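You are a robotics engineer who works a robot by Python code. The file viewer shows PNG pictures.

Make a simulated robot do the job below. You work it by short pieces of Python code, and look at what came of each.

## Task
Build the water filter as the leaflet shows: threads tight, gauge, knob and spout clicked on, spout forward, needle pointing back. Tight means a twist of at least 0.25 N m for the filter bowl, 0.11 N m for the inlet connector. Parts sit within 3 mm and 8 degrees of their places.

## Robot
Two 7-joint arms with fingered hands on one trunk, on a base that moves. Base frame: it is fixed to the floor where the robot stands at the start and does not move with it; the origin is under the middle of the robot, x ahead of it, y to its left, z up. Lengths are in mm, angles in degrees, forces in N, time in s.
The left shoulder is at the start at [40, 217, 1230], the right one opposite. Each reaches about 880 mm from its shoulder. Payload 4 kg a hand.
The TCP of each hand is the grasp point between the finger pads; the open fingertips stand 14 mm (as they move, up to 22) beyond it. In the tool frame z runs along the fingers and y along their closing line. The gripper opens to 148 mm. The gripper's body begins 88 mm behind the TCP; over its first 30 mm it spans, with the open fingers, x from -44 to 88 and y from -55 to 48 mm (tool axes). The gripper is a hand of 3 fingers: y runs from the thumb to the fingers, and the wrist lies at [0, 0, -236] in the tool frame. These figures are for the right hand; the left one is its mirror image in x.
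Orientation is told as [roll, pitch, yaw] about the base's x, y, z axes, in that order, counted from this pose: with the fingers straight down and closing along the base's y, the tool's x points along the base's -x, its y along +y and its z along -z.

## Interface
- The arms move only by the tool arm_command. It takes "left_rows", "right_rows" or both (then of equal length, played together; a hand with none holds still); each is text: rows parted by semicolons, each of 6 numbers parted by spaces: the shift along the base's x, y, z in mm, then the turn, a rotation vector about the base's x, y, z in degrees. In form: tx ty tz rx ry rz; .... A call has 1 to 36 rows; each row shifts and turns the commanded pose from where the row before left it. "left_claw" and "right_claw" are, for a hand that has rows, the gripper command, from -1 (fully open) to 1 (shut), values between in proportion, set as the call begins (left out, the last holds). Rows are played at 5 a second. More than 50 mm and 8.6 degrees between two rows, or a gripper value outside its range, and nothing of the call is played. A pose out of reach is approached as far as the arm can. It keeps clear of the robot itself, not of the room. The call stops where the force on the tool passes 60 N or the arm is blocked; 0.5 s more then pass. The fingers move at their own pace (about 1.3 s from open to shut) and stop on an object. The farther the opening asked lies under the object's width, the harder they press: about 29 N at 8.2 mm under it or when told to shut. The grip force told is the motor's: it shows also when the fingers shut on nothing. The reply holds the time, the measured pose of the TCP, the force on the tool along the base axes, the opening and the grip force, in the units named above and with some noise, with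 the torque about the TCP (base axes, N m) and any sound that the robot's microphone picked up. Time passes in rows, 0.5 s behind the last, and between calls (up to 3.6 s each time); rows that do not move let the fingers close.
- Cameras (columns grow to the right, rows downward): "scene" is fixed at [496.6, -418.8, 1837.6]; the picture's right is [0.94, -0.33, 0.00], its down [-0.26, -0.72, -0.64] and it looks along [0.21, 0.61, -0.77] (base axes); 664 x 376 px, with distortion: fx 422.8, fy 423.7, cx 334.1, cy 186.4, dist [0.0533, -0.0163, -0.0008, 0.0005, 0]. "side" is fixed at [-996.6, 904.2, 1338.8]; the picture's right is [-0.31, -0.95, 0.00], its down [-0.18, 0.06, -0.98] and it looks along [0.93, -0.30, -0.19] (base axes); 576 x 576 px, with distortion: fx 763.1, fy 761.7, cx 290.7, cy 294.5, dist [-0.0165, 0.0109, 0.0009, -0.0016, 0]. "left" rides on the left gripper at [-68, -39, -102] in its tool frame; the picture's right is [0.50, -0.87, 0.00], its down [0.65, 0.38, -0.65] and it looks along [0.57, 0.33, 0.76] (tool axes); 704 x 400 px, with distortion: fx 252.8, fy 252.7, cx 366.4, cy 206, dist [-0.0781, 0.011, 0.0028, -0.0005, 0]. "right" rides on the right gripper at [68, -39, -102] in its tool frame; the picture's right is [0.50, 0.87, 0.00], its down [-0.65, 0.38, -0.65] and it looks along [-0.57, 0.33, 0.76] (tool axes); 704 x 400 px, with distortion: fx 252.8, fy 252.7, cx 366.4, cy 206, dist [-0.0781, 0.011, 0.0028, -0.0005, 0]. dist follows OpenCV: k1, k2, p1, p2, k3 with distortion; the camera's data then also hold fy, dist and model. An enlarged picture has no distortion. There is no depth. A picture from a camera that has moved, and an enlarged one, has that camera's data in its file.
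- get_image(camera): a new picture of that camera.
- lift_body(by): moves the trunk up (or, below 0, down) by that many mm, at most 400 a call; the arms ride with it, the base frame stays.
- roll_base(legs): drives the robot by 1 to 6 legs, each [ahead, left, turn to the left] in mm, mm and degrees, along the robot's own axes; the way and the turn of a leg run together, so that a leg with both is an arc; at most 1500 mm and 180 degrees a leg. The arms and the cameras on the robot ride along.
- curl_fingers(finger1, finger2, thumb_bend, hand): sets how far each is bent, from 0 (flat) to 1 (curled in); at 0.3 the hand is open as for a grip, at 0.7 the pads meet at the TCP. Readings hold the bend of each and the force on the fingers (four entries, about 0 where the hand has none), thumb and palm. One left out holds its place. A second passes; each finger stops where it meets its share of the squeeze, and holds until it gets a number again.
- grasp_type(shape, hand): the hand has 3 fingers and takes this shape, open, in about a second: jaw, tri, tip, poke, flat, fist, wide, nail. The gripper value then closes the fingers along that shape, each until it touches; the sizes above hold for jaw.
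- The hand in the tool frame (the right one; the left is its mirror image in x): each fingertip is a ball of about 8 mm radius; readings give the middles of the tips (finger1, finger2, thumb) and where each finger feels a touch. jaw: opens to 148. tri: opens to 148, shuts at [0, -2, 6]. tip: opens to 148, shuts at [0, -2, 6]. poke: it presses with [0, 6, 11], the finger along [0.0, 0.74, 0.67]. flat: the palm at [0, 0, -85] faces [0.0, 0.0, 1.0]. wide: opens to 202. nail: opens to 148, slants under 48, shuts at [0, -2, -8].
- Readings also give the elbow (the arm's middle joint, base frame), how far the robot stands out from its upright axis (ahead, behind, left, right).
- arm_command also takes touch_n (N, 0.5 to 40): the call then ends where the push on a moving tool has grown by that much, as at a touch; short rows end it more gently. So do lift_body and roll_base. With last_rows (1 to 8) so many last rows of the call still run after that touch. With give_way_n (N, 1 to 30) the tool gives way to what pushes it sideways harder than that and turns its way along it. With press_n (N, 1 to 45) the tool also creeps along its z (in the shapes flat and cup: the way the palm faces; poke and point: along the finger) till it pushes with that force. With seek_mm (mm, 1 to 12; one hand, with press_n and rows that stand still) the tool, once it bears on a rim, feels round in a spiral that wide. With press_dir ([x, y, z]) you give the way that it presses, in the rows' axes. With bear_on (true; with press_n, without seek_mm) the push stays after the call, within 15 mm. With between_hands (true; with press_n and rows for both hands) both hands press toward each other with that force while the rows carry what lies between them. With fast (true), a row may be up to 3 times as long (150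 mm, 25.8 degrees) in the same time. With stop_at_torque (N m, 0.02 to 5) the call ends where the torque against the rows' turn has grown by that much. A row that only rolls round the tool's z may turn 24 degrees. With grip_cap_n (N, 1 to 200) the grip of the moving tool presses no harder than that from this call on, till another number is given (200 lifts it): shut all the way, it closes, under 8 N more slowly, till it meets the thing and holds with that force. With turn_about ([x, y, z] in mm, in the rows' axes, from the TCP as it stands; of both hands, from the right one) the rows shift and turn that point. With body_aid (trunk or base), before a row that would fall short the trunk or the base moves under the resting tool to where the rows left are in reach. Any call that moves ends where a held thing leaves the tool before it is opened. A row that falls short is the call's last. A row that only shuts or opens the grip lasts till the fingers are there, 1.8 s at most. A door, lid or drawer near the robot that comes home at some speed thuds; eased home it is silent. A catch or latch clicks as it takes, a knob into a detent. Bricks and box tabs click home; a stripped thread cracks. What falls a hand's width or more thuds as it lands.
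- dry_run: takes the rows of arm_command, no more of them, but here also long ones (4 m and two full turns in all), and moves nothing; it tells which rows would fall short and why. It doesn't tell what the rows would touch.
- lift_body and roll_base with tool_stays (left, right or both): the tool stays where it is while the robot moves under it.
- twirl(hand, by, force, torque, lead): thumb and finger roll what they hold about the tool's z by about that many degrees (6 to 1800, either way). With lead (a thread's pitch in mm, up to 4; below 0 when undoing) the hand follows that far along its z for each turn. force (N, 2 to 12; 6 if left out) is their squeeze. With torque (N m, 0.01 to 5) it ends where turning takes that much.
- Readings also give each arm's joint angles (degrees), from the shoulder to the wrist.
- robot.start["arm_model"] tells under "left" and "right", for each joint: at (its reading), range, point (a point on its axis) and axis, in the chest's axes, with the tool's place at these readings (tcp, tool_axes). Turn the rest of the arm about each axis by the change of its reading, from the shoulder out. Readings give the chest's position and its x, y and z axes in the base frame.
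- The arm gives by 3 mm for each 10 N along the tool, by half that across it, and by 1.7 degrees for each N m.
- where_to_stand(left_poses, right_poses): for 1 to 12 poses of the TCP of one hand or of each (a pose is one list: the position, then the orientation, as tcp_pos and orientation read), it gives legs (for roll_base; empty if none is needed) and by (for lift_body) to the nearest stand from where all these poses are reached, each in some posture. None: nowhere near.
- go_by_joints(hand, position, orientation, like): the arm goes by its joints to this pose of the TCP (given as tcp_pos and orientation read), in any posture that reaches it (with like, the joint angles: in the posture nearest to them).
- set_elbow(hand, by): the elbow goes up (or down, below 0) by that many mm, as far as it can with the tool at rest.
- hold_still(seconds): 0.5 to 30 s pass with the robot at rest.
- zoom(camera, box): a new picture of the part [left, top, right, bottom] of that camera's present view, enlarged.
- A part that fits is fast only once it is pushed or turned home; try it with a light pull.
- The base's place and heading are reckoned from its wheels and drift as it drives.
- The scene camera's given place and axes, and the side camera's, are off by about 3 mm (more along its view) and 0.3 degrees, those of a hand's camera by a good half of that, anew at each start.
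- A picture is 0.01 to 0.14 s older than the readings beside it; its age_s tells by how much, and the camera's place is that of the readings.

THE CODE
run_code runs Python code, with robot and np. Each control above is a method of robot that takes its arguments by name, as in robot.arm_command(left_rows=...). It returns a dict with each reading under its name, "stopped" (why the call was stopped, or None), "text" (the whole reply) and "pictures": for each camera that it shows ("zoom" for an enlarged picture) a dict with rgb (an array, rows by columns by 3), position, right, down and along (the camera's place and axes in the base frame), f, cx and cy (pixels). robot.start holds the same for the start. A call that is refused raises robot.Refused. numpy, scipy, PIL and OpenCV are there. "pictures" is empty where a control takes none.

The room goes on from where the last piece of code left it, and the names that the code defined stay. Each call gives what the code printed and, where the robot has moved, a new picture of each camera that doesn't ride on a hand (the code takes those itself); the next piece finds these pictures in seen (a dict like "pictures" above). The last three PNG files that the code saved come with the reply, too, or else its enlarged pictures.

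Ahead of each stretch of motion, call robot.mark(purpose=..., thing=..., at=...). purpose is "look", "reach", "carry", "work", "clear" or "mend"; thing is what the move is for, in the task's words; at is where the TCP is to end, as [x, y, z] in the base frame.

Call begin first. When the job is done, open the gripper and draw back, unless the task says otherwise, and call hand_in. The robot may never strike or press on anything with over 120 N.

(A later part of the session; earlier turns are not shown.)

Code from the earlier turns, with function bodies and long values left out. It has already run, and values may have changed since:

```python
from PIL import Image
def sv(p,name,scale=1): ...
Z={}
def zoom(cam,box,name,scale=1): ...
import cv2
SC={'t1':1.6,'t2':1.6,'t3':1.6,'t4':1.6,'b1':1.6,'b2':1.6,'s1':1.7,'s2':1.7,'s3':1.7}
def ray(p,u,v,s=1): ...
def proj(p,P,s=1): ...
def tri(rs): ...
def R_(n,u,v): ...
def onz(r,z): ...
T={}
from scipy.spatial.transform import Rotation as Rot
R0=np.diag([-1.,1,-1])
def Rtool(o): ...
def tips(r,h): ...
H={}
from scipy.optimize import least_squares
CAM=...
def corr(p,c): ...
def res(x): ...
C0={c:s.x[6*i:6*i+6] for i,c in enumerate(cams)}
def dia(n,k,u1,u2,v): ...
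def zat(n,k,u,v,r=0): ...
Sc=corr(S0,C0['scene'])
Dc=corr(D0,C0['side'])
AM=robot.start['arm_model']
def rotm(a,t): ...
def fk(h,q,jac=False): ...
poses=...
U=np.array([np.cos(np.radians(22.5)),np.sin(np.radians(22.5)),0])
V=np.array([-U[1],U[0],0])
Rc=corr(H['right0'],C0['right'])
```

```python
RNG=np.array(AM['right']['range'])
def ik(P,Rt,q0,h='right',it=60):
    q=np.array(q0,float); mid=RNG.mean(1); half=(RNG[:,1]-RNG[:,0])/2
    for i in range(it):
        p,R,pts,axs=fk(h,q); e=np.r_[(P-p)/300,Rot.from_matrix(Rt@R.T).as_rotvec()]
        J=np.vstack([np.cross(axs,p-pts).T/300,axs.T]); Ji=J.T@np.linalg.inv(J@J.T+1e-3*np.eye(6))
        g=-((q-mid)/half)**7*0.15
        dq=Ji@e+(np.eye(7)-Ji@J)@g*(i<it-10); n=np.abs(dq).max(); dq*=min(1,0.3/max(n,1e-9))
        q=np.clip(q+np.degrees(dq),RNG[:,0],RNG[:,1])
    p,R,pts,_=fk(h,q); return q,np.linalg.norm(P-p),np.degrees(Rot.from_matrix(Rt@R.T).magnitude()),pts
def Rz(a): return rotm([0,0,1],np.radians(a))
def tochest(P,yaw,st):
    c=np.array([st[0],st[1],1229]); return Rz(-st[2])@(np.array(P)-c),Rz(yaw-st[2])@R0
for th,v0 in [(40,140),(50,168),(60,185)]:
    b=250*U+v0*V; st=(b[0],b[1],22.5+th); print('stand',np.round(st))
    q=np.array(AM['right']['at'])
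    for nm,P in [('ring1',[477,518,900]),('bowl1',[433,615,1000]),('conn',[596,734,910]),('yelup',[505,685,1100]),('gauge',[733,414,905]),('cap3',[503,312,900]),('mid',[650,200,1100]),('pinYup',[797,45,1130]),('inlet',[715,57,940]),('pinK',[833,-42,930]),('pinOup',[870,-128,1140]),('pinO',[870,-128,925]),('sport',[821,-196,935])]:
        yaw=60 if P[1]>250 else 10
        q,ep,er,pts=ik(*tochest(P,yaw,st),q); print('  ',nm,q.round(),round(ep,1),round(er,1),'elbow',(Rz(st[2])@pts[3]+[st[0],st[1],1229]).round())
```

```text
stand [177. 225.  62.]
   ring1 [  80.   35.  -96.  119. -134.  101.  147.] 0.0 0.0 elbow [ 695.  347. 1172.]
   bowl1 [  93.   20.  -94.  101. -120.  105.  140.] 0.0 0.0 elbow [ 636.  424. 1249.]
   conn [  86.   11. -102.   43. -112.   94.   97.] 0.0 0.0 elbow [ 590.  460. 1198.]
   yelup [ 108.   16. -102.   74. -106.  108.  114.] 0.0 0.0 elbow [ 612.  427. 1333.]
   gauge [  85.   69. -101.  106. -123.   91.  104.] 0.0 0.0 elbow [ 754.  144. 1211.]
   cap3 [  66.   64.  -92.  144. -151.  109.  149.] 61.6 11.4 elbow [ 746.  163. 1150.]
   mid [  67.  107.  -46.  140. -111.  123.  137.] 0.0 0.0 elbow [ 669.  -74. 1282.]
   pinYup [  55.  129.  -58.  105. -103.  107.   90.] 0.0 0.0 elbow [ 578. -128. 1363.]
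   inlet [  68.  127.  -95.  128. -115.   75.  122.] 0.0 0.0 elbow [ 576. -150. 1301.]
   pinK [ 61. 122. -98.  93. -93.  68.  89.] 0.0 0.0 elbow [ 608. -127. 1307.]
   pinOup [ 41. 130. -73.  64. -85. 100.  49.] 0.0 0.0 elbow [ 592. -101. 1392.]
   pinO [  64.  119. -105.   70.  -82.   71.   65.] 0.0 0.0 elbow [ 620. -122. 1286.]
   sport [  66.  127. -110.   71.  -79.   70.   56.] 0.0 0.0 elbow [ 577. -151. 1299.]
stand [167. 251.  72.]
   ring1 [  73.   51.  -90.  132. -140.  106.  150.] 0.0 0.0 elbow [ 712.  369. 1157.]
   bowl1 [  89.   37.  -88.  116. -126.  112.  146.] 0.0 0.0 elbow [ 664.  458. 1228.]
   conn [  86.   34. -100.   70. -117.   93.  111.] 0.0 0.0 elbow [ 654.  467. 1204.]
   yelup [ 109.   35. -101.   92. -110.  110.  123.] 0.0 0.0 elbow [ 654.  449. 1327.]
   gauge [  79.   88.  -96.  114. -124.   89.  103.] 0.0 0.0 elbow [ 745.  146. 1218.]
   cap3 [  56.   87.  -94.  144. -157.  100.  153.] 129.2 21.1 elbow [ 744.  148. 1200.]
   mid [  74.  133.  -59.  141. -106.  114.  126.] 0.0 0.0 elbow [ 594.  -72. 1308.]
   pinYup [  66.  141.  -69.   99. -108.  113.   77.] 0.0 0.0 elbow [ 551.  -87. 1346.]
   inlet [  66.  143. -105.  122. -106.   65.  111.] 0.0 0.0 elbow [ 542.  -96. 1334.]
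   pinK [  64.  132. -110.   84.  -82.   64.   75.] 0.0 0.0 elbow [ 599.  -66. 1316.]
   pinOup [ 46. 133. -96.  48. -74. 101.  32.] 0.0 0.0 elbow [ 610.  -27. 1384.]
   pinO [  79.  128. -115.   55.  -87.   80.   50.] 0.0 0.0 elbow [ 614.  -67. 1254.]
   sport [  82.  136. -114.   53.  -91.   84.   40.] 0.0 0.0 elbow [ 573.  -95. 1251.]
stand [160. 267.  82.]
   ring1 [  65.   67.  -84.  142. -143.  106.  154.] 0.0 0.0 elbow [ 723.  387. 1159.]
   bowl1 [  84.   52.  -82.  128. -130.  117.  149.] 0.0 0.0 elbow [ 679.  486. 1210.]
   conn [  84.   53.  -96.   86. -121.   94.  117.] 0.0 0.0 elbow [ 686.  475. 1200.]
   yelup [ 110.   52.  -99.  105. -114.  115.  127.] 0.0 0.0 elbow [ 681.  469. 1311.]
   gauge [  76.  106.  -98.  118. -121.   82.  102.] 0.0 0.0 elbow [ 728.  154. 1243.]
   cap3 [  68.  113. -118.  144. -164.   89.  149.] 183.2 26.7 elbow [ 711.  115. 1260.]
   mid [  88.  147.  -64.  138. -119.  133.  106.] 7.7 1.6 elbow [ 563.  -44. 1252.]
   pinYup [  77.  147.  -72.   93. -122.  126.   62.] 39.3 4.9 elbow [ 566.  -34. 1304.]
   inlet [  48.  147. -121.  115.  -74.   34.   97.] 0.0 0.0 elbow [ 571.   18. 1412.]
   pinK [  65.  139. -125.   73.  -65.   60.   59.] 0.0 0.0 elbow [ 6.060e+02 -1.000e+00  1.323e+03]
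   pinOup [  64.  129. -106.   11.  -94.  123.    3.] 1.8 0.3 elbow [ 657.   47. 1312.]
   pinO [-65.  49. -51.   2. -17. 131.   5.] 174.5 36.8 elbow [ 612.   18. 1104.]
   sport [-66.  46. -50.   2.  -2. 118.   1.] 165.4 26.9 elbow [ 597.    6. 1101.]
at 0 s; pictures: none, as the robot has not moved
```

```python
ZT=883.7; ZM=912.5
PART={ # name: xy, radius, top
'ring1':(T['ring1'][:2],27.7,890),'ring2':(T['ring2'][:2],27.7,890),'ring3':(T['ring3'][:2],27.7,890),
'yel':(T['yel top'][:2],17.5,968),'blk':(T['blk top'][:2],17.5,968),'org':(T['org top'][:2],17.5,968),
'cap1':(T['cap1'][:2],14,902),'cap2':(T['cap2'][:2],14,902),'cap3':(T['cap3'][:2],14,902),
'bowl1':(T['bowl1 collar'][:2],26,999.5),'bowl2':(T['bowl2 collar'][:2],26,999.5),'bowl3':(T['bowl3 collar'][:2],26,999.5),
'red':(T['red'][:2],6.6,913.3),'purple':(T['purple'][:2],6.6,913.3),'green':(T['green'][:2],6.6,913.3),
'conn':(T['conn tip'][:2],17,943),'gauge':(T['gauge'][:2],20,918.3),'knob':(T['knob'][:2],18.5,920.4),'spout':(T['spout base'][:2],19,920)}
def obst(names):
    O=[(PART[n][0][0],PART[n][0][1],PART[n][1],PART[n][2],n) for n in names]
    if 'spout' in names:
        for t in np.linspace(0,1,5):
            p=T['spout base']*(1-t)+T['spout end']*t; O.append((p[0],p[1],5,1016,'spouttube'))
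    O+= [(725,690,25,1075,'dispenser'),(760,705,30,1075,'dispenser'),(800,720,45,1075,'dispenser'),(820,571,62,1040,'jug')]
    return O
def handpts(op):
    rt=op/2+8; S=[]
    b=np.array([40,-84.]); j3=np.array([rt,-14.]); d=j3-b; L=np.linalg.norm(d); L=min(L,79.9)
    a=(47**2-33**2+L*L)/(2*L); hh=np.sqrt(max(47**2-a*a,0)); e=d/np.linalg.norm(d); n=np.array([e[1],-e[0]]); j2=b+a*e+hh*n
    prof=[(rt,6,9),(rt,-4,10),(rt,-14,10)]+[(*(j3+(j2-j3)*t),10) for t in (.33,.66)]+[(*j2,13)]+[(*(j2+(b-j2)*t),11) for t in (.25,.5,.75,1)]+[(36,-100,15),(34,-115,15),(30,-130,15)]
    for ang in (30,150,270):
        for r,z,s in prof: S.append((r*np.cos(np.radians(ang)),r*np.sin(np.radians(ang)),-z,s))
    for r,z,s in [(0,-120,36),(80,-104,19),(60,-108,10)]: S.append((r*np.cos(np.radians(210)),r*np.sin(np.radians(210)),-z,s))
    for ang in (90,210,330): S.append((22*np.cos(np.radians(ang)),22*np.sin(np.radians(ang)),98,13))
    return np.array(S)
def clear(P,yaw,op,O,up=0):
    S=handpts(op); W=S[:,:3]@Rz(yaw).T+P; best=(999,'')
    for x,y,r,top,n in O:
        dr=np.hypot(W[:,0]-x,W[:,1]-y)-r; dz=W[:,2]-top
        d=np.where(dz<=0,dr,np.hypot(np.maximum(dr,0),dz))-S[:,3]
        if d.min()<best[0]: best=(d.min(),n)
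    return best
left=list(PART)
PK={'ring1':(897.7,66),'ring2':(897.7,66),'ring3':(897.7,66),'yel':(950,55),'blk':(950,55),'org':(950,55),'cap1':(903,42),'cap2':(903,42),'cap3':(903,42),'bowl3':(975,70),'bowl2':(975,70),'bowl1':(975,70),'red':(912,30),'purple':(912,30),'green':(912,30),'conn':(915,50),'gauge':(916,56),'knob':(915,52),'spout':(915,54)}
for n,(z,op) in PK.items():
    left.remove(n); O=obst(left); P=np.r_[PART[n][0],z]
    print(n.ljust(7),' '.join('%d:%d'%(y,clear(P,y,op,O)[0]) for y in range(0,360,15)))
```

```text
ring1   0:2 15:17 30:32 45:31 60:18 75:3 90:-8 105:-9 120:2 135:17 150:14 165:14 180:16 195:3 210:-8 225:-9 240:2 255:-14 270:-16 285:-2 300:17 315:3 330:-8 345:-9
ring2   0:-13 15:-9 30:2 45:3 60:10 75:-5 90:-16 105:-16 120:-13 135:-9 150:2 165:3 180:10 195:-1 210:-9 225:-3 240:-13 255:-9 270:2 285:3 300:10 315:-1 330:-9 345:-3
ring3   0:6 15:1 30:-9 45:-8 60:-20 75:-13 90:-8 105:-5 120:6 135:1 150:-9 165:-8 180:-20 195:-13 210:-8 225:-5 240:4 255:-15 270:-16 285:-16 300:-20 315:-13 330:-8 345:-5
yel     0:21 15:7 30:-7 45:-19 60:-20 75:-10 90:3 105:18 120:21 135:7 150:-7 165:-19 180:-20 195:-10 210:3 225:18 240:21 255:7 270:-7 285:-19 300:-20 315:-10 330:3 345:18
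blk     0:52 15:40 30:28 45:20 60:18 75:24 90:31 105:39 120:52 135:40 150:28 165:20 180:18 195:24 210:31 225:36 240:36 255:39 270:28 285:20 300:18 315:24 330:31 345:39
org     0:23 15:24 30:28 45:34 60:37 75:34 90:28 105:24 120:23 135:24 150:26 165:17 180:16 195:25 210:28 225:24 240:23 255:24 270:28 285:34 300:41 315:34 330:28 345:24
cap1    0:-27 15:-20 30:-12 45:-6 60:2 75:3 90:-6 105:-19 120:-27 135:-20 150:-12 165:-11 180:-11 195:-11 210:-6 225:-19 240:-27 255:-20 270:-12 285:-6 300:-6 315:-11 330:-11 345:-19
cap2    0:-28 15:-25 30:-13 45:-10 60:-11 75:-11 90:-5 105:-18 120:-28 135:-25 150:-13 165:-1 180:0 195:0 210:-5 225:-18 240:-28 255:-25 270:-13 285:-1 300:0 315:0 330:-5 345:-18
cap3    0:-9 15:1 30:2 45:2 60:2 75:-2 90:-10 105:-14 120:-9 135:1 150:2 165:-4 180:-16 195:-10 210:-10 225:-14 240:-9 255:1 270:2 285:2 300:2 315:-2 330:-10 345:-14
bowl3   0:45 15:33 30:20 45:15 60:21 75:34 90:48 105:45 120:45 135:33 150:20 165:15 180:21 195:34 210:48 225:45 240:45 255:33 270:20 285:15 300:21 315:34 330:47 345:44
bowl2   0:50 15:42 30:37 45:36 60:40 75:46 90:52 105:54 120:50 135:42 150:37 165:36 180:40 195:46 210:52 225:54 240:50 255:42 270:37 285:36 300:40 315:46 330:52 345:54
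bowl1   0:131 15:132 30:137 45:146 60:155 75:154 90:145 105:136 120:131 135:132 150:137 165:146 180:153 195:153 210:145 225:136 240:131 255:132 270:137 285:146 300:155 315:154 330:145 345:136
red     0:15 15:18 30:16 45:12 60:10 75:11 90:14 105:19 120:15 135:18 150:8 165:-11 180:-23 195:-14 210:4 225:19 240:15 255:18 270:16 285:12 300:10 315:11 330:14 345:19
purple  0:-3 15:5 30:17 45:23 60:11 75:0 90:-6 105:-6 120:-3 135:-18 150:-35 165:-22 180:-1 195:0 210:-6 225:-6 240:-3 255:5 270:17 285:23 300:11 315:0 330:-6 345:-6
green   0:34 15:28 30:30 45:23 60:21 75:22 90:26 105:33 120:40 135:37 150:30 165:23 180:21 195:22 210:26 225:33 240:40 255:37 270:30 285:23 300:21 315:22 330:26 345:33
conn    0:70 15:75 30:63 45:52 60:45 75:44 90:48 105:29 120:15 135:12 150:22 165:39 180:45 195:44 210:48 225:58 240:70 255:75 270:63 285:52 300:45 315:44 330:48 345:58
gauge   0:59 15:51 30:48 45:50 60:57 75:69 90:81 105:70 120:59 135:51 150:48 165:50 180:37 195:23 210:18 225:22 240:35 255:51 270:48 285:50 300:57 315:69 330:80 345:70
knob    0:21 15:9 30:0 45:-5 60:2 75:-12 90:-16 105:-11 120:-1 135:9 150:0 165:-5 180:2 195:12 210:20 225:27 240:21 255:9 270:0 285:-5 300:2 315:12 330:20 345:27
spout   0:203 15:202 30:206 45:213 60:224 75:229 90:217 105:208 120:203 135:202 150:195 165:181 180:173 195:172 210:177 225:189 240:203 255:202 270:206 285:213 300:224 315:229 330:217 345:208
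at 0 s; pictures: none, as the robot has not moved
```

```python
def brief(r,h='right'):
    print('t',r['clock'],'stop',r['stopped'],'tcp',r[h+'_tcp_pos'],r[h+'_orientation'],'F',r[h+'_force'],'M',r[h+'_torque'],'w',r[h+'_gripper_width'],'g',r[h+'_grip_force'],'q',r[h+'_joint angles'])
robot.mark(purpose='reach',thing='first seal ring',at=[477,518,898])
r=robot.roll_base(legs=[[281,147,60.5]]); print(r['text'])
r=robot.lift_body(by=90); brief(r); print(r['robot x, y, heading'],r['chest position']); LAST=r
```

```text
clock: 3.2
left_tcp_pos: [3.7, 760.2, 1133.8]
left_orientation: [-0.1, 0.0, 59.5]
left_force: [-0.4, -0.2, 0.0]
left_torque: [0.03, -0.02, -0.03]
left_gripper_width: 147.8
left_grip_force: 0.1
left_shape: jaw
left_bend: [0.3, 0.3, 0.3]
left_finger forces: [0.0, 0.0, 0.1, 0.0, 0.0, 0.1]
left_fingertips: [[-71.0, 40.4, 5.8], [70.9, 40.9, 6.5], [0.2, -82.0, 5.9]]
left_joint angles: [-16.0, 114.9, 26.6, 120.0, -97.2, 103.1, -84.0]
left_elbow: [-246.5, 631.6, 1381.1]
right_tcp_pos: [336.8, 598.5, 1173.9]
right_orientation: [0.0, 0.1, 59.5]
right_force: [0.5, 0.0, 0.2]
right_torque: [0.0, -0.04, 0.02]
right_gripper_width: 147.9
right_grip_force: 0.1
right_shape: jaw
right_bend: [0.3, 0.3, 0.3]
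right_finger forces: [0.1, 0.0, 0.0, 0.0, 0.0, 0.0]
right_fingertips: [[70.8, 42.0, 5.8], [-70.8, 41.2, 5.7], [-0.8, -81.2, 6.1]]
right_joint angles: [121.4, 10.8, -93.9, 103.3, -91.8, 103.2, 148.0]
right_elbow: [561.3, 432.1, 1418.2]
trunk travel left (down, up): [-400.0, 106.0]
robot x, y, heading: [163.6, 257.9, 59.4]
stands out: [463.0, 276.0, 623.0, 307.0]
chest position: [164.5, 261.7, 1229.4]
chest axes: [[0.5071, 0.8619, -0.0026], [-0.8619, 0.5071, -0.0011], [0.0004, 0.0028, 1.0]]
t 5.0 stop None tcp [337.7, 601.4, 1262.1] [-0.1, 0.2, 59.5] F [0.5, 0.6, 0.6] M [0.01, -0.02, 0.01] w 147.9 g 0.1 q [121.3, 10.8, -94.0, 103.3, -91.8, 103.0, 148.1]
[163.7, 257.9, 59.4] [164.8, 264.1, 1318.7]
at 5 s; pictures: scene, side
```

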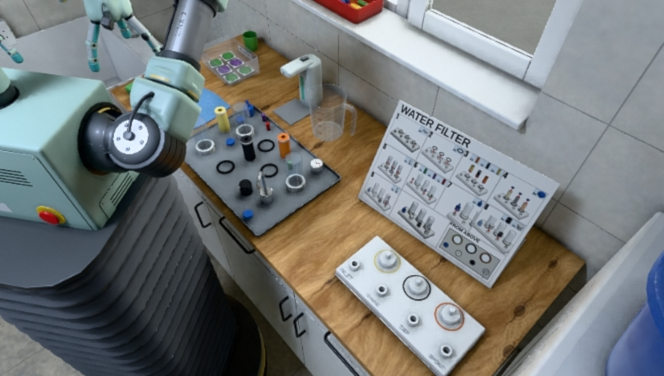

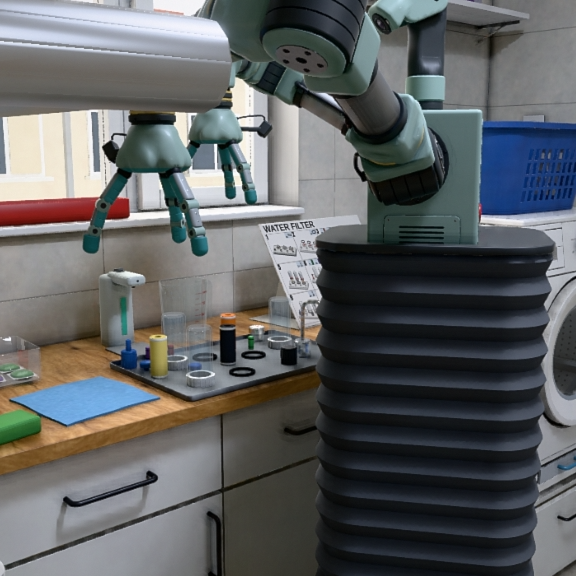

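```python
from scipy.interpolate import BSpline
def pose(r=None):
    r=r or LAST; return np.array(r['right_tcp_pos'],float),Rot.from_euler('xyz',r['right_orientation'],degrees=True)
def claw(op): return float(np.clip(1-2*op/148,-1,1))
def fmt(rows): return '; '.join(' '.join('%.3f'%x for x in r) for r in rows)
def rounded(pts,rad):
    pts=[np.array(p,float) for p in pts]; out=[pts[0]]
    for i in range(1,len(pts)-1):
        a,b,c=pts[i-1],pts[i],pts[i+1]; rr=rad[i-1] if np.ndim(rad) else rad
        la=np.linalg.norm(a-b);lc=np.linalg.norm(c-b)
        ra=min(rr,la*(1 if i==1 else .5)); rc=min(rr,lc*(1 if i==len(pts)-2 else .5))
        A=b+(a-b)/la*ra; Cc=b+(c-b)/lc*rc
        for t in np.linspace(0,1,15): out.append((1-t)**2*A+2*t*(1-t)*b+t*t*Cc)
    out.append(pts[-1]); out=np.array(out); d=np.r_[0,np.cumsum(np.linalg.norm(np.diff(out,axis=0),axis=1))]
    k=np.r_[True,np.diff(d)>1e-9]; return out[k],d[k]
YAW=59.5
def plan(wps,yaw=None,vmax=42,v0=12,v1=8,acc=1.6,rad=60,tw=(0,1),tilt=(0,0),start=None):
    """smooth rows through waypoints; the turn is spread over the share tw of the way"""
    P,R=pose() if start is None else start
    y0=YAW+((R.as_euler('xyz',degrees=True)[2]-YAW+180)%360-180); yaw=y0 if yaw is None else yaw
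    pts,d=rounded([P]+list(wps),rad); L=d[-1]
    rate=abs(yaw-y0)/max((tw[1]-tw[0])*L,1e-6)
    for n in range(1,200):
        i=np.arange(n); s=np.minimum(np.minimum(v0*acc**i,v1*acc**(n-1-i)),vmax).astype(float)
        if s.sum()>=L:
            s*=L/s.sum(); c=np.r_[0,np.cumsum(s)]; f=np.clip((c/L-tw[0])/(tw[1]-tw[0]),0,1); f=0.6*f+0.4*f*f*(3-2*f)
            if np.abs(np.diff(f)).max()*abs(yaw-y0)<=8.3: break
    X=np.stack([np.interp(c,d,pts[:,k]) for k in range(3)],1); e0=R.as_euler('xyz',degrees=True)
    T0=(R*Rot.from_euler('z',-y0,degrees=True)).as_rotvec(); T1=np.radians([tilt[0],tilt[1],0])
    Rs=[Rot.from_rotvec(T0+(T1-T0)*cc/L)*Rot.from_euler('z',y0+(yaw-y0)*ff,degrees=True) for cc,ff in zip(c,f)]
    rows=[np.r_[X[j+1]-X[j],np.degrees((Rs[j+1]*Rs[j].inv()).as_rotvec())] for j in range(n)]
    return rows,X,y0+(yaw-y0)*f
def run(rows,op=None,quiet=False,**kw):
    global LAST,YAW
    if op is not None: kw['right_claw']=claw(op)
    r=robot.arm_command(right_rows=fmt(rows),**kw); LAST=r
    YAW+=sum(x[5] for x in rows) if r['stopped'] is None else 0
    YAW=YAW+((r['right_orientation'][2]-YAW+180)%360-180)
    if not quiet: brief(r)
    t=r['text']; 
    for ln in t.split('\n'):
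        if not ln.startswith(('left_','right_tcp','right_ori','right_force:','right_torque:','right_grip','right_shape','right_bend','right_finger f','right_fingertips','right_joint','right_elbow','clock','trunk','robot x','stands','chest')): print('  >',ln)
    return r
def dry(rows): print('dry:',robot.dry_run(right_rows=fmt(rows))['text'])
robot.mark(purpose='reach',thing='first seal ring',at=[477,518,898])
rows,X,Y=plan([[470,522,1110],[477,518,1030]],yaw=56,rad=80); print(len(rows)); dry(rows)
```

```text
11
dry: every row is in reach
right fingertips at the last pose, as now bent (base frame): [[403.0, 479.0, 1026.0], [482.0, 597.0, 1027.0], [544.0, 470.0, 1026.0]]
at 5 s; pictures: scene, side
```

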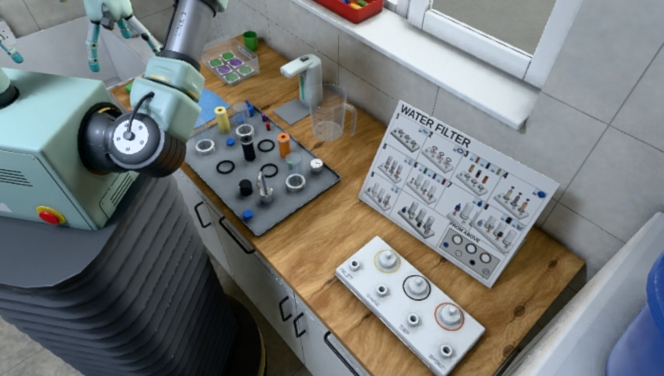

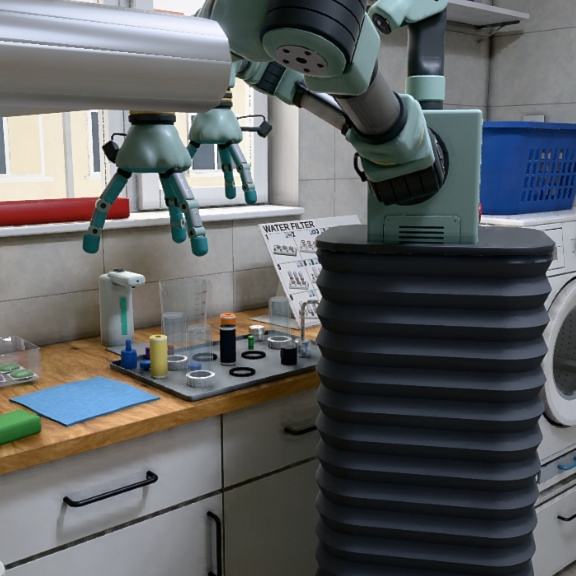

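```python
rows,X,Y=plan([[474,520,1100],[477,518,985]],yaw=56,rad=80)
r=run(rows,op=66); print(r['right_fingertips'],r['right_elbow'])
def hand(name,box=None,s=1.6):
    p=robot.get_image(camera='right')['pictures']['right'] if box is None else robot.zoom(camera='right',box=[int(b) for b in box])['pictures']['zoom']
    p=dict(p); p['rd']=LAST; Z[name]=p; SC[name]=s; CAM[name]='right'; sv(p,name+'.png',s); return p
hand('a1'); hand('a2',[230,0,500,150])
zoom('side',[150,270,290,410],'a3',1.7); SC['a3']=1.7; CAM['a3']='side'
```

```text
t 8.6 stop None tcp [476.0, 515.6, 986.5] [0.0, 0.0, 56.1] F [0.6, 0.1, -0.2] M [0.01, 0.02, -0.01] w 65.9 g 0.0 q [93.3, 34.2, -115.0, 125.3, -125.5, 82.4, 162.4]
  > right joints allow a turn about the tool's z of: [50.0, -350.0]
[[35.2, 20.3, 5.9], [-34.8, 21.4, 6.5], [0.0, -40.9, 5.6]] [692.3, 364.9, 1326.0]
at 9 s; pictures: scene, side, a1.png, a2.png, a3.png
```

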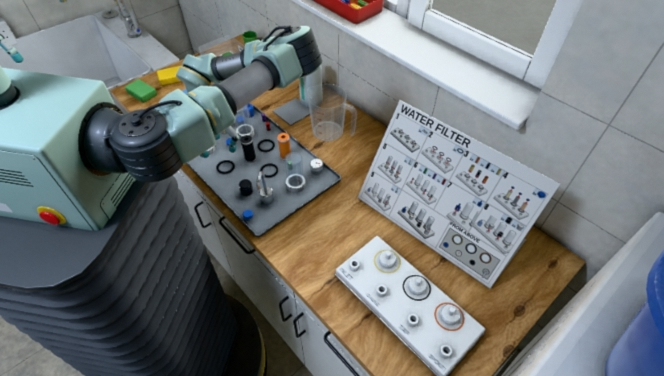

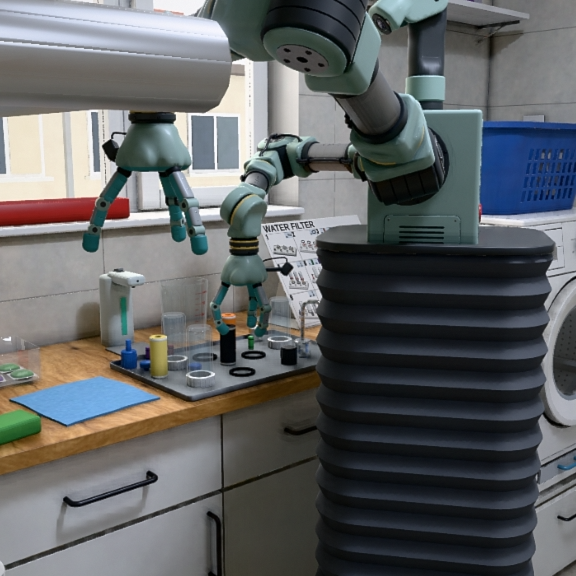

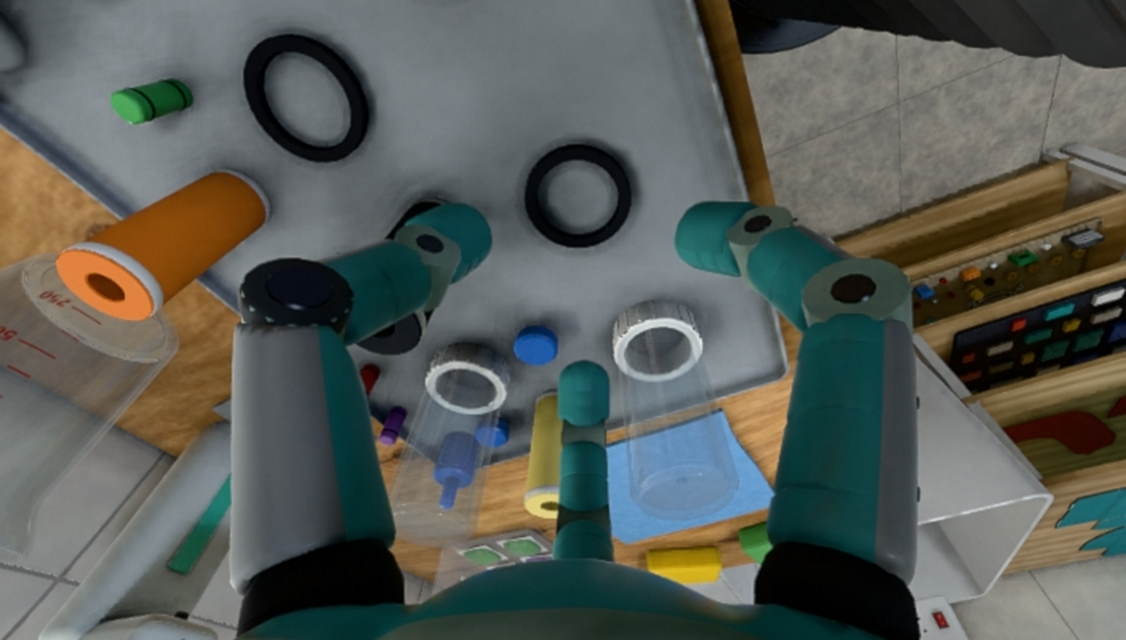

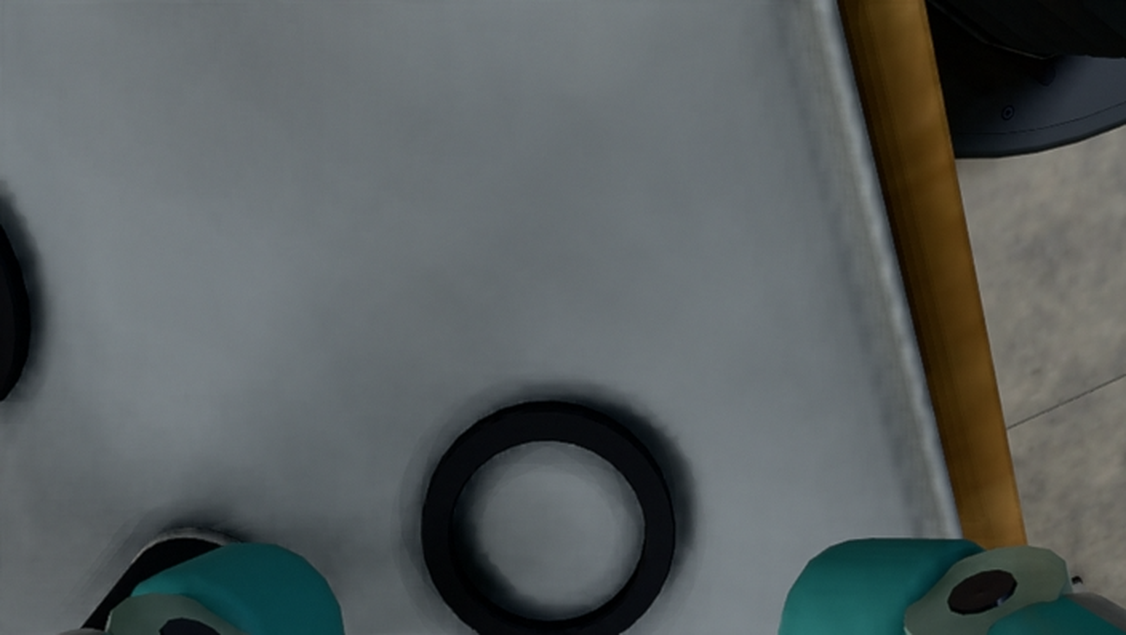

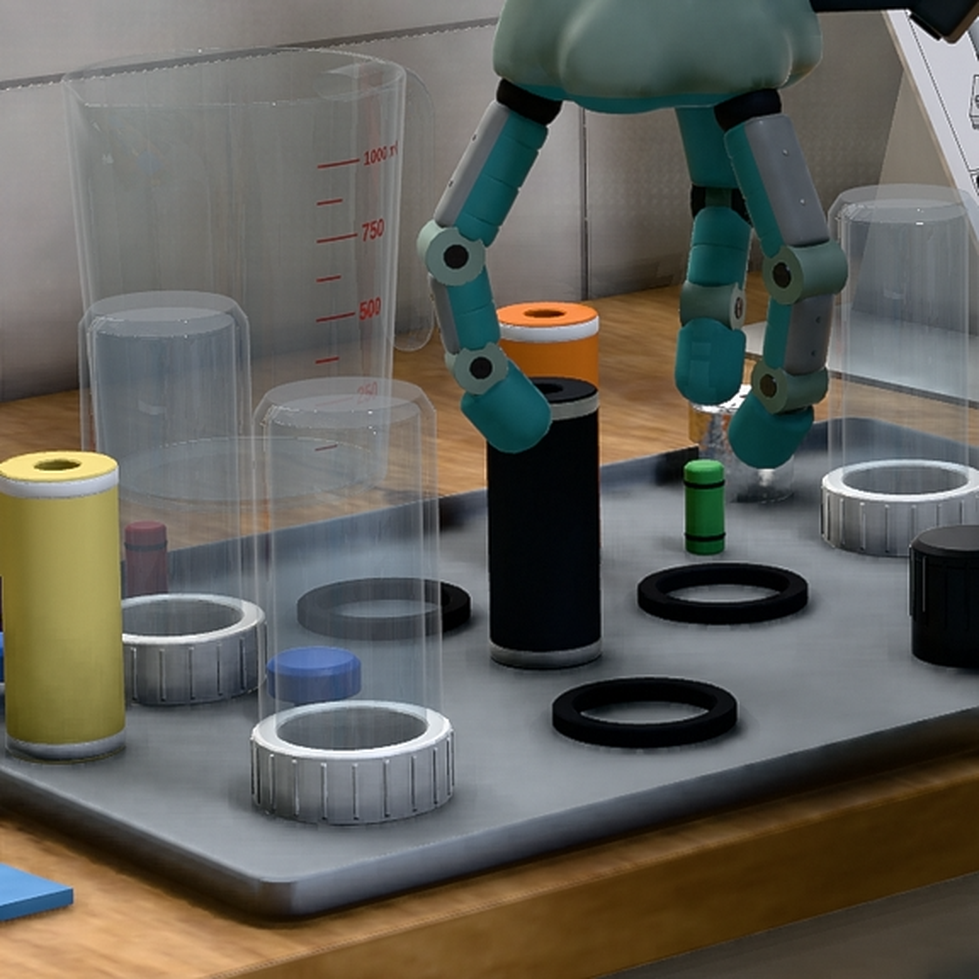

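```python
def cp(n): return corr(Z[n],C0[CAM[n]])
obs=[('ring1',578,197),('ring2',305,99),('org top',106,287),('green',128,106),('cap1',535,348),('bowl1 collar',658,348),('bowl2 collar',467,385),('yel top',546,505),('conn tip',446,505),('purple',389,438)]
def odo(P,g): return (np.array(P)-[500,400,0])@Rz(g[3]).T+[500,400,0]+g[:3]
def rs(g): return np.concatenate([proj(cp('a1'),odo(T[k],g),1.6)[0]-[u,v] for k,u,v in obs])
s=least_squares(rs,np.zeros(4),loss='soft_l1'); G=s.x; print(G.round(2),rs(G).round(1))
def unodo(P,g=None):
    g=G if g is None else g; return (np.array(P)-g[:3]-[500,400,0])@Rz(g[3])+[500,400,0]
P,R=pose(); Pw=unodo(P); a=np.radians(30+YAW-G[3]); er=np.array([np.cos(a),np.sin(a),0]); en=np.array([-er[1],er[0],0])
for nm,u,v,off in [('j2',455,257,9),('j3',481,367,8),('base',528,100,0),('tip',517,418,0),('lowest',520,455,0),('inner',552,418,0),('j2 outer',416,250,0),('j3 outer',443,368,0),('tip outer',461,405,0),('palm edge',494,70,0)]:
    o,d=ray(cp('a3'),u,v,1.7); t=((Pw+en*off-o)@en)/(d@en); X=o+t*d-Pw; print(nm,round(X@er,1),round(-X[2],1))
```

```text
[ 2.01  1.08 -0.46 -0.27] [-0.3  1.4 -0.8  1.9  0.5 -2.3 -0.9 -0.6  1.9 -0.4 -0.1  1.1 -0.5  1.6
  6.8 -2.1  1.2 -1.4 -1.   0.4]
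j2 60.2 -42.4
j3 53.0 -9.6
base 36.9 -85.5
tip 41.4 8.0
lowest 40.7 19.1
inner 31.1 8.7
j2 outer 70.0 -43.2
j3 outer 62.8 -8.0
tip outer 57.8 3.2
palm edge 46.6 -94.7
at 9 s; pictures: none, as the robot has not moved
```

```python
from scipy.ndimage import map_coordinates,gaussian_filter
from scipy.optimize import fsolve
def finger(op):
    rt=op/2+8
    def J(x):
        a1,t2=x; a2=a1-t2; a3=a2-0.58*t2; b=np.array([37,-87.]); u=lambda a:np.array([np.sin(a),np.cos(a)])
        j2=b+48.8*u(a1); j3=j2+33.3*u(a2); return b,j2,j3,j3+21.2*u(a3)
    return J(fsolve(lambda x:J(x)[3]-[rt,6],[0.45,0.7]))
for op in (10,30,45,66,80): print(op,np.round(finger(op),1).tolist())
def handpts(op):
    b,j2,j3,tp=finger(op); S=[]
    prof=[(*tp,10),(*(tp+j3)/2,10),(*j3,10)]+[(*(j3+(j2-j3)*t),9.5) for t in (.33,.66)]+[(*j2,11.5)]+[(*(j2+(b-j2)*t),10) for t in (.25,.5,.75,1)]+[(34,-100,14),(32,-115,15),(28,-130,15)]
    for ang in (30,150,270):
        for r,z,s in prof: S.append((r*np.cos(np.radians(ang)),r*np.sin(np.radians(ang)),-z,s))
    for r,z,s in [(0,-120,35),(84,-107,19),(60,-108,10)]: S.append((r*np.cos(np.radians(210)),r*np.sin(np.radians(210)),-z,s))
    for ang in (90,210,330): S.append((24*np.cos(np.radians(ang)),24*np.sin(np.radians(ang)),98,13))
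    return np.array(S)
def around(Ps,rad,name,pad=1.15):
    """enlarged hand picture round the given points"""
    p=corr(robot.get_image(camera='right')['pictures']['right'],C0['right']); pts=[]
    for P in np.atleast_2d(Ps):
        for a in range(0,360,30): pts.append(P+rad*np.array([np.cos(np.radians(a)),np.sin(np.radians(a)),0]))
    uv=proj(p,np.array(pts)); c=(uv.min(0)+uv.max(0))/2; hs=(uv.max(0)-uv.min(0))/2*pad; hh=max(hs[1],hs[0]/1.76,34); hw=hh*1.76
    c=np.clip(c,[hw,hh],[704-hw,400-hh])
    return hand(name,[max(0,c[0]-hw),max(0,c[1]-hh),min(704,c[0]+hw),min(400,c[1]+hh)])
def cpts(p,C,circ,n=72,tilt=(0,0)):
    """circ: (dz, r, lo, hi): the arc from lo to hi degrees (either side) off the direction to the camera"""
    dz,r,lo,hi=circ[:4]; w=p['position']-C; a0=np.arctan2(w[1],w[0]); t=np.linspace(-180,180,n,endpoint=False); t=t[(abs(t)>=lo)&(abs(t)<=hi)]
    return a0+np.radians(t)
def cxyz(C,dz,r,a,tilt=(0,0)):
    L=np.stack([r*np.cos(a),r*np.sin(a),np.full_like(a,dz)],1)
    if tilt[0] or tilt[1]: L=Rot.from_rotvec(np.radians([tilt[0],tilt[1],0])).apply(L)
    return C+L
def efit(name,C,circs,free='xy',wins=(14,7,4,3),show=True,teal=True,tag='',verbose=True,tilt=(0,0)):
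    p=cp(name); im=gaussian_filter(np.asarray(p['rgb'],float),(1,1,0)); Hh,W=im.shape[:2]
    hsv=cv2.cvtColor(np.asarray(p['rgb']).astype('uint8'),cv2.COLOR_RGB2HSV); mask=((hsv[...,0]>78)&(hsv[...,0]<98)&(hsv[...,1]>110)&(hsv[...,2]>25)).astype('uint8')
    mask=cv2.dilate(cv2.morphologyEx(mask,cv2.MORPH_OPEN,np.ones((5,5))),np.ones((13,13)))*teal
    C=np.array(C,float); circs=[list(c) for c in circs]; A=[cpts(p,C,c) for c in circs]
    keys=[k for k in 'xyzab' if k in free]; nr=len(circs) if 'r' in free else 0
    def unpack(x):
        D=dict(zip(keys,x)); return C+[D.get('x',0),D.get('y',0),D.get('z',0)],(tilt[0]+D.get('a',0),tilt[1]+D.get('b',0)),[c[1]+(x[len(keys)+i] if nr else 0) for i,c in enumerate(circs)]
    def pr(x,da=0):
        Cc,tl,rr=unpack(x); return np.vstack([proj(p,cxyz(Cc,c[0],r,a+da,tl)) for c,r,a in zip(circs,rr,A)])
    pol=np.concatenate([np.full(len(a),c[4] if len(c)>4 else 0) for c,a in zip(circs,A)])
    x=np.zeros(len(keys)+nr)
    for w in wins:
        uv=pr(x); tg=pr(x,0.01)-uv; N=np.stack([tg[:,1],-tg[:,0]],1); N/=np.linalg.norm(N,axis=1)[:,None]
        Cc,tl,rr=unpack(x); cen=np.vstack([np.repeat(proj(p,cxyz(Cc,c[0],0,np.zeros(1),tl)),len(a),0) for c,a in zip(circs,A)]); N*=np.sign(((uv-cen)*N).sum(1))[:,None]
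        ts=np.arange(-w-1,w+1.01,0.25); S=uv[:,None]+N[:,None]*ts[None,:,None]
        pf=np.stack([map_coordinates(im[...,k],[S[...,1],S[...,0]],order=1,mode='nearest') for k in range(3)],-1)
        df=pf[:,8:]-pf[:,:-8]; g=np.linalg.norm(df,axis=2); g=np.where((pol[:,None]*df.sum(2))<0,0,g); j=g.argmax(1); gm=g.max(1); E=uv+N*ts[4:-4][j][:,None]
        ok=(gm>7)&(j>0)&(j<g.shape[1]-1)&(E[:,0]>2)&(E[:,0]<W-3)&(E[:,1]>2)&(E[:,1]<Hh-3)
        ok&=mask[np.clip(E[:,1],0,Hh-1).astype(int),np.clip(E[:,0],0,W-1).astype(int)]==0
        s=least_squares(lambda y:np.r_[((pr(y)-E)*N).sum(1)[ok],0.02*y],x,loss='cauchy',f_scale=max(0.7,w/5)); x=s.x
    rs=((pr(x)-E)*N).sum(1)[ok]; Cc,tl,rr=unpack(x)
    if verbose: print(name,tag,'C',Cc.round(2),'d',(Cc-C).round(2),'tilt',np.round(tl,1),'r',np.round(rr,2),'n %d/%d'%((abs(rs)<1.2).sum(),len(ok)),'med %.2f'%np.median(abs(rs)))
    if show:
        sc=SC[name]; I=OV.get(name)
        if I is None or OV.get(name+'_id')!=id(Z[name]): I=cv2.resize(np.asarray(p['rgb']).astype('uint8'),None,fx=sc,fy=sc,interpolation=cv2.INTER_CUBIC); OV[name+'_id']=id(Z[name])
        for q in (pr(x)+.5)*sc-.5: cv2.circle(I,(int(round(q[0])),int(round(q[1]))),1,(255,0,255),-1)
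        OV[name]=I; Image.fromarray(I).save(name+'.png')
    efit.tilt=tl; efit.r=rr
    return Cc
OV={}
RING=[(0,27.7,95,180,1),(-6.4,27.7,0,80,1),(0,21,0,80,-1),(-6.4,21,100,180,-1)]
around(odo(T['ring1'],G),30,'a2')
c=efit('a2',odo(T['ring1'],G),RING,'xyr'); print(odo(T['ring1'],G))
around(odo(T['ring2'],G),30,'a4')
c2=efit('a4',odo(T['ring2'],G),RING,'xyr')
```

```text
10 [[37.0, -87.0], [43.0, -38.6], [28.2, -8.8], [13.0, 6.0]]
30 [[37.0, -87.0], [50.3, -40.1], [37.8, -9.2], [23.0, 6.0]]
45 [[37.0, -87.0], [54.9, -41.6], [44.5, -10.0], [30.5, 6.0]]
66 [[37.0, -87.0], [60.0, -44.0], [53.2, -11.4], [41.0, 6.0]]
80 [[37.0, -87.0], [62.6, -45.5], [58.5, -12.4], [48.0, 6.0]]
a2  C [479.48 521.09 889.63] d [-0.05  1.93  0.  ] tilt [0 0] r [27.26 27.24 21.15 21.58] n 114/134 med 0.28
[479.53142616 519.16919231 889.62753827]
a4  C [600.24 462.41 889.6 ] d [0.53 1.31 0.  ] tilt [0 0] r [27.17 26.89 21.12 21.78] n 113/134 med 0.45
at 9 s; pictures: a2.png, a4.png
```

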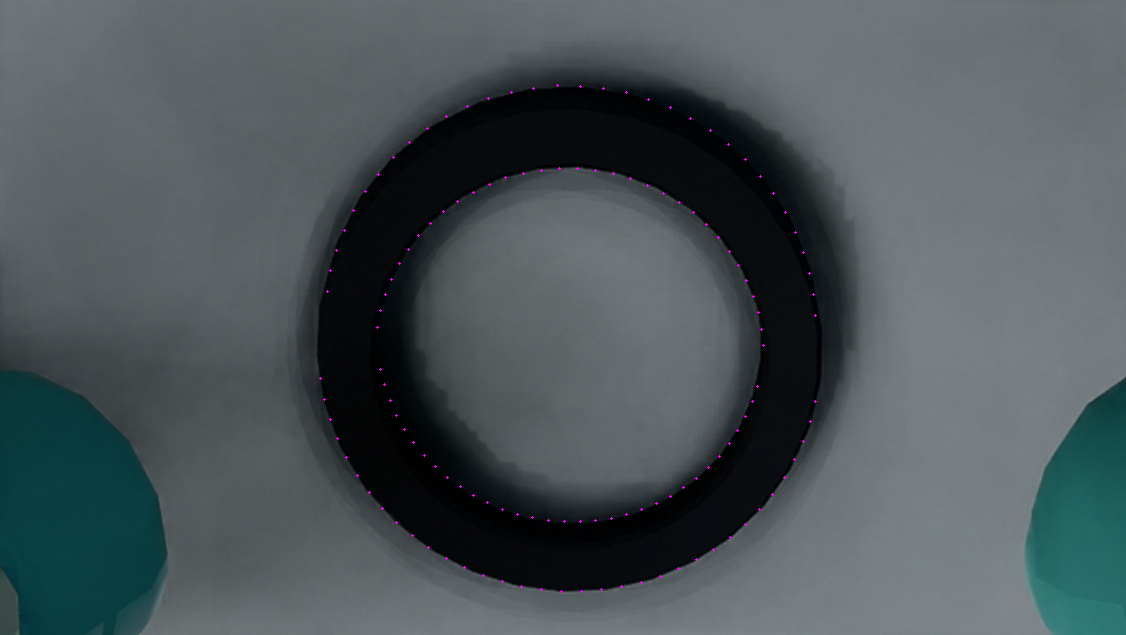

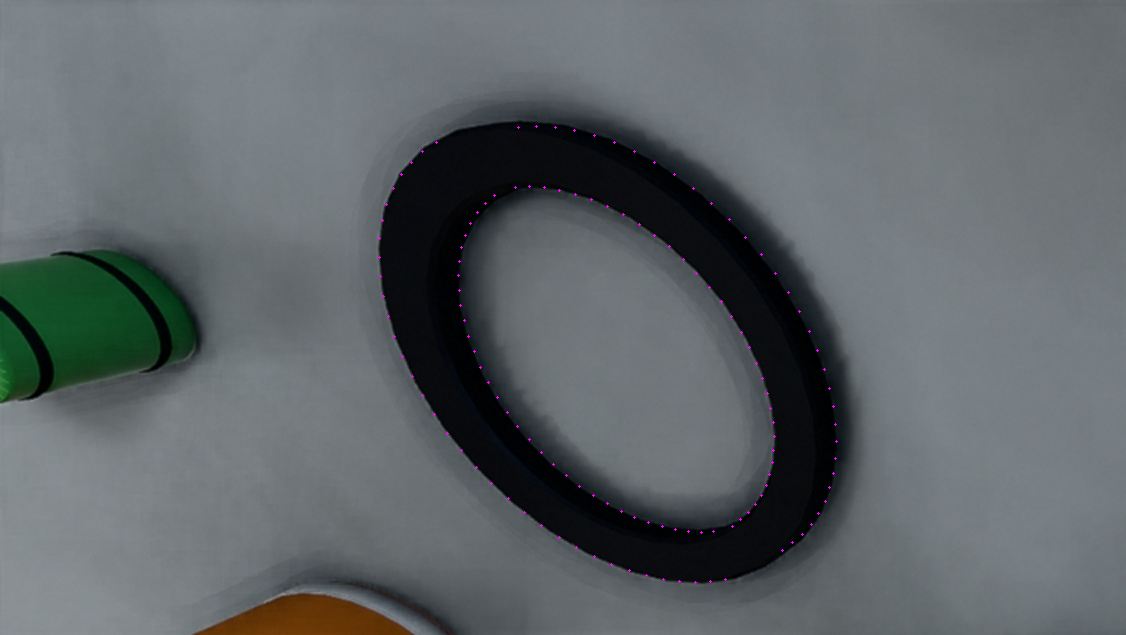

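```python
RING=[(0,27.25,95,180,1),(-6,27.25,0,80,1),(0,21.25,0,80,-1),(-6,21.25,100,180,-1)]
rows,X,Y=plan([[479.5,520.5,940],[479.5,520.5,906]],v1=6,rad=20)
r=run(rows)
around(c,34,'a2'); c=efit('a2',c,RING,'xyz'); c_=efit('a2',c*[1,1,0]+[0,0,889.6],RING,'xy',show=False)
zoom('side',[190,310,290,410],'a3',1.7)
```

```text
t 10.2 stop None tcp [479.5, 521.3, 908.9] [0.0, 0.0, 56.1] F [-0.3, 0.0, 0.9] M [0.02, -0.01, 0.01] w 65.9 g 0.0 q [82.0, 32.9, -115.7, 117.6, -134.0, 79.5, 161.4]
  > right joints allow a turn about the tool's z of: [40.0, -350.0]
numpy/_core/fromnumeric.py:3860: RuntimeWarning: Mean of empty slice.
  return _methods._mean(a, axis=axis, dtype=dtype,
numpy/_core/_methods.py:144: RuntimeWarning: invalid value encountered in scalar divide
  ret = ret.dtype.type(ret / rcount)
a2  C [479.48 521.09 889.63] d [0. 0. 0.] tilt [0 0] r [27.25 27.25 21.25 21.25] n 0/134 med nan
a2  C [482.12 507.82 889.6 ] d [  2.64 -13.27   0.  ] tilt [0 0] r [27.25 27.25 21.25 21.25] n 4/134 med 0.19
at 11 s; pictures: scene, side, a2.png, a3.png
```

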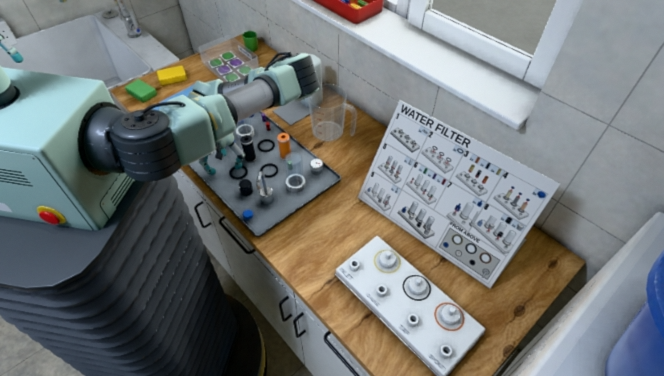

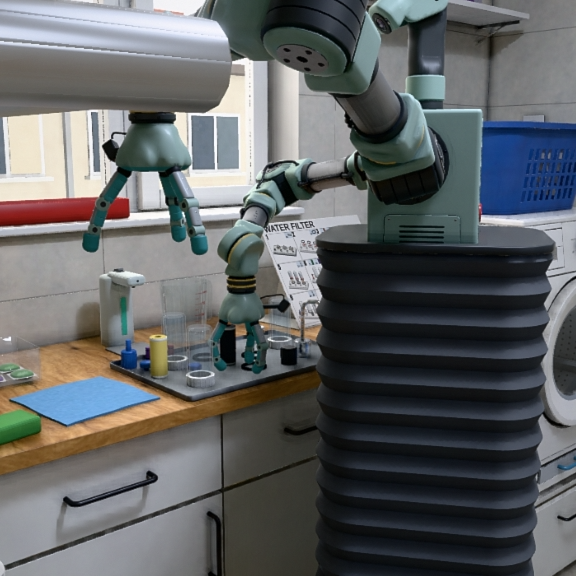

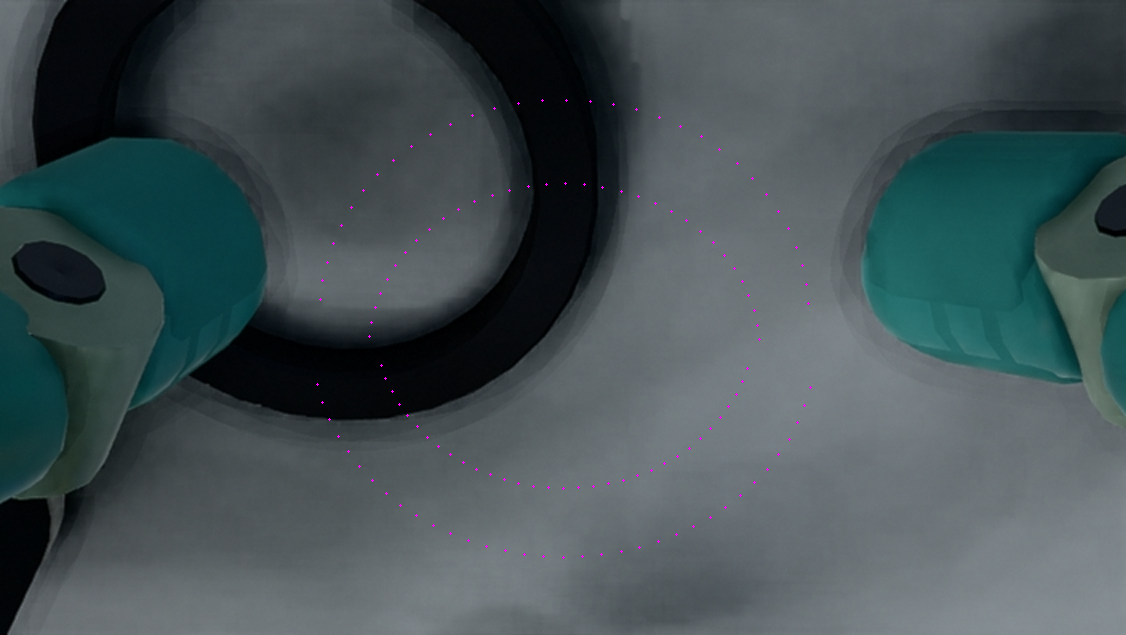

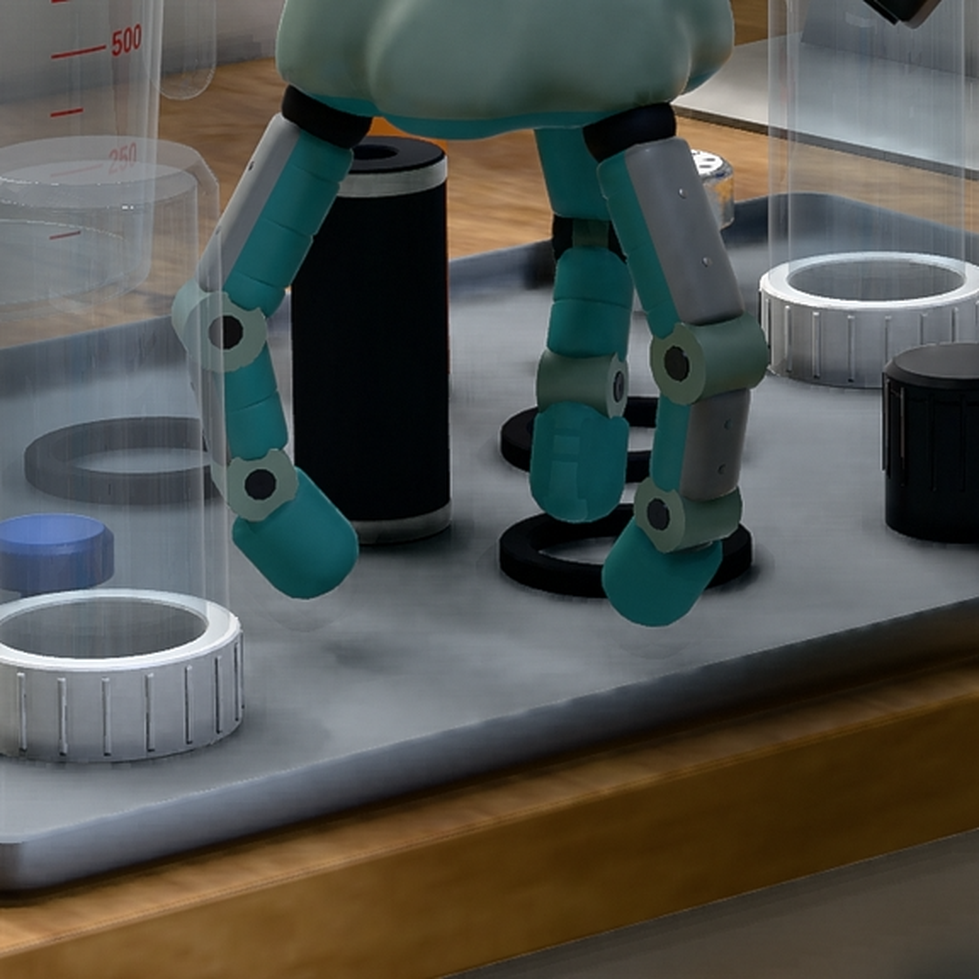

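```python
q=onz(ray(cp('a2'),315,120,1.6),889.6); print(q)
around(q,34,'a2'); c=efit('a2',q,RING,'xy',wins=(25,14,7,4,3)); c_=efit('a2',c,RING,'xyz',show=False)
zoom('scene',[170,90,350,245],'tray2',1.6)
zoom('side',[105,270,325,410],'a5',1.7)
print(LAST['chest position'])
```

```text
[501.11483243 491.93164224 889.6       ]
a2  C [507.03 487.84 889.6 ] d [ 5.92 -4.09  0.  ] tilt [0 0] r [27.25 27.25 21.25 21.25] n 24/134 med 1.05
a2  C [508.26 487.74 887.97] d [ 1.22 -0.1  -1.63] tilt [0 0] r [27.25 27.25 21.25 21.25] n 20/134 med 0.84
[166.0, 263.7, 1319.8]
at 11 s; pictures: a2.png, tray2.png, a5.png
```

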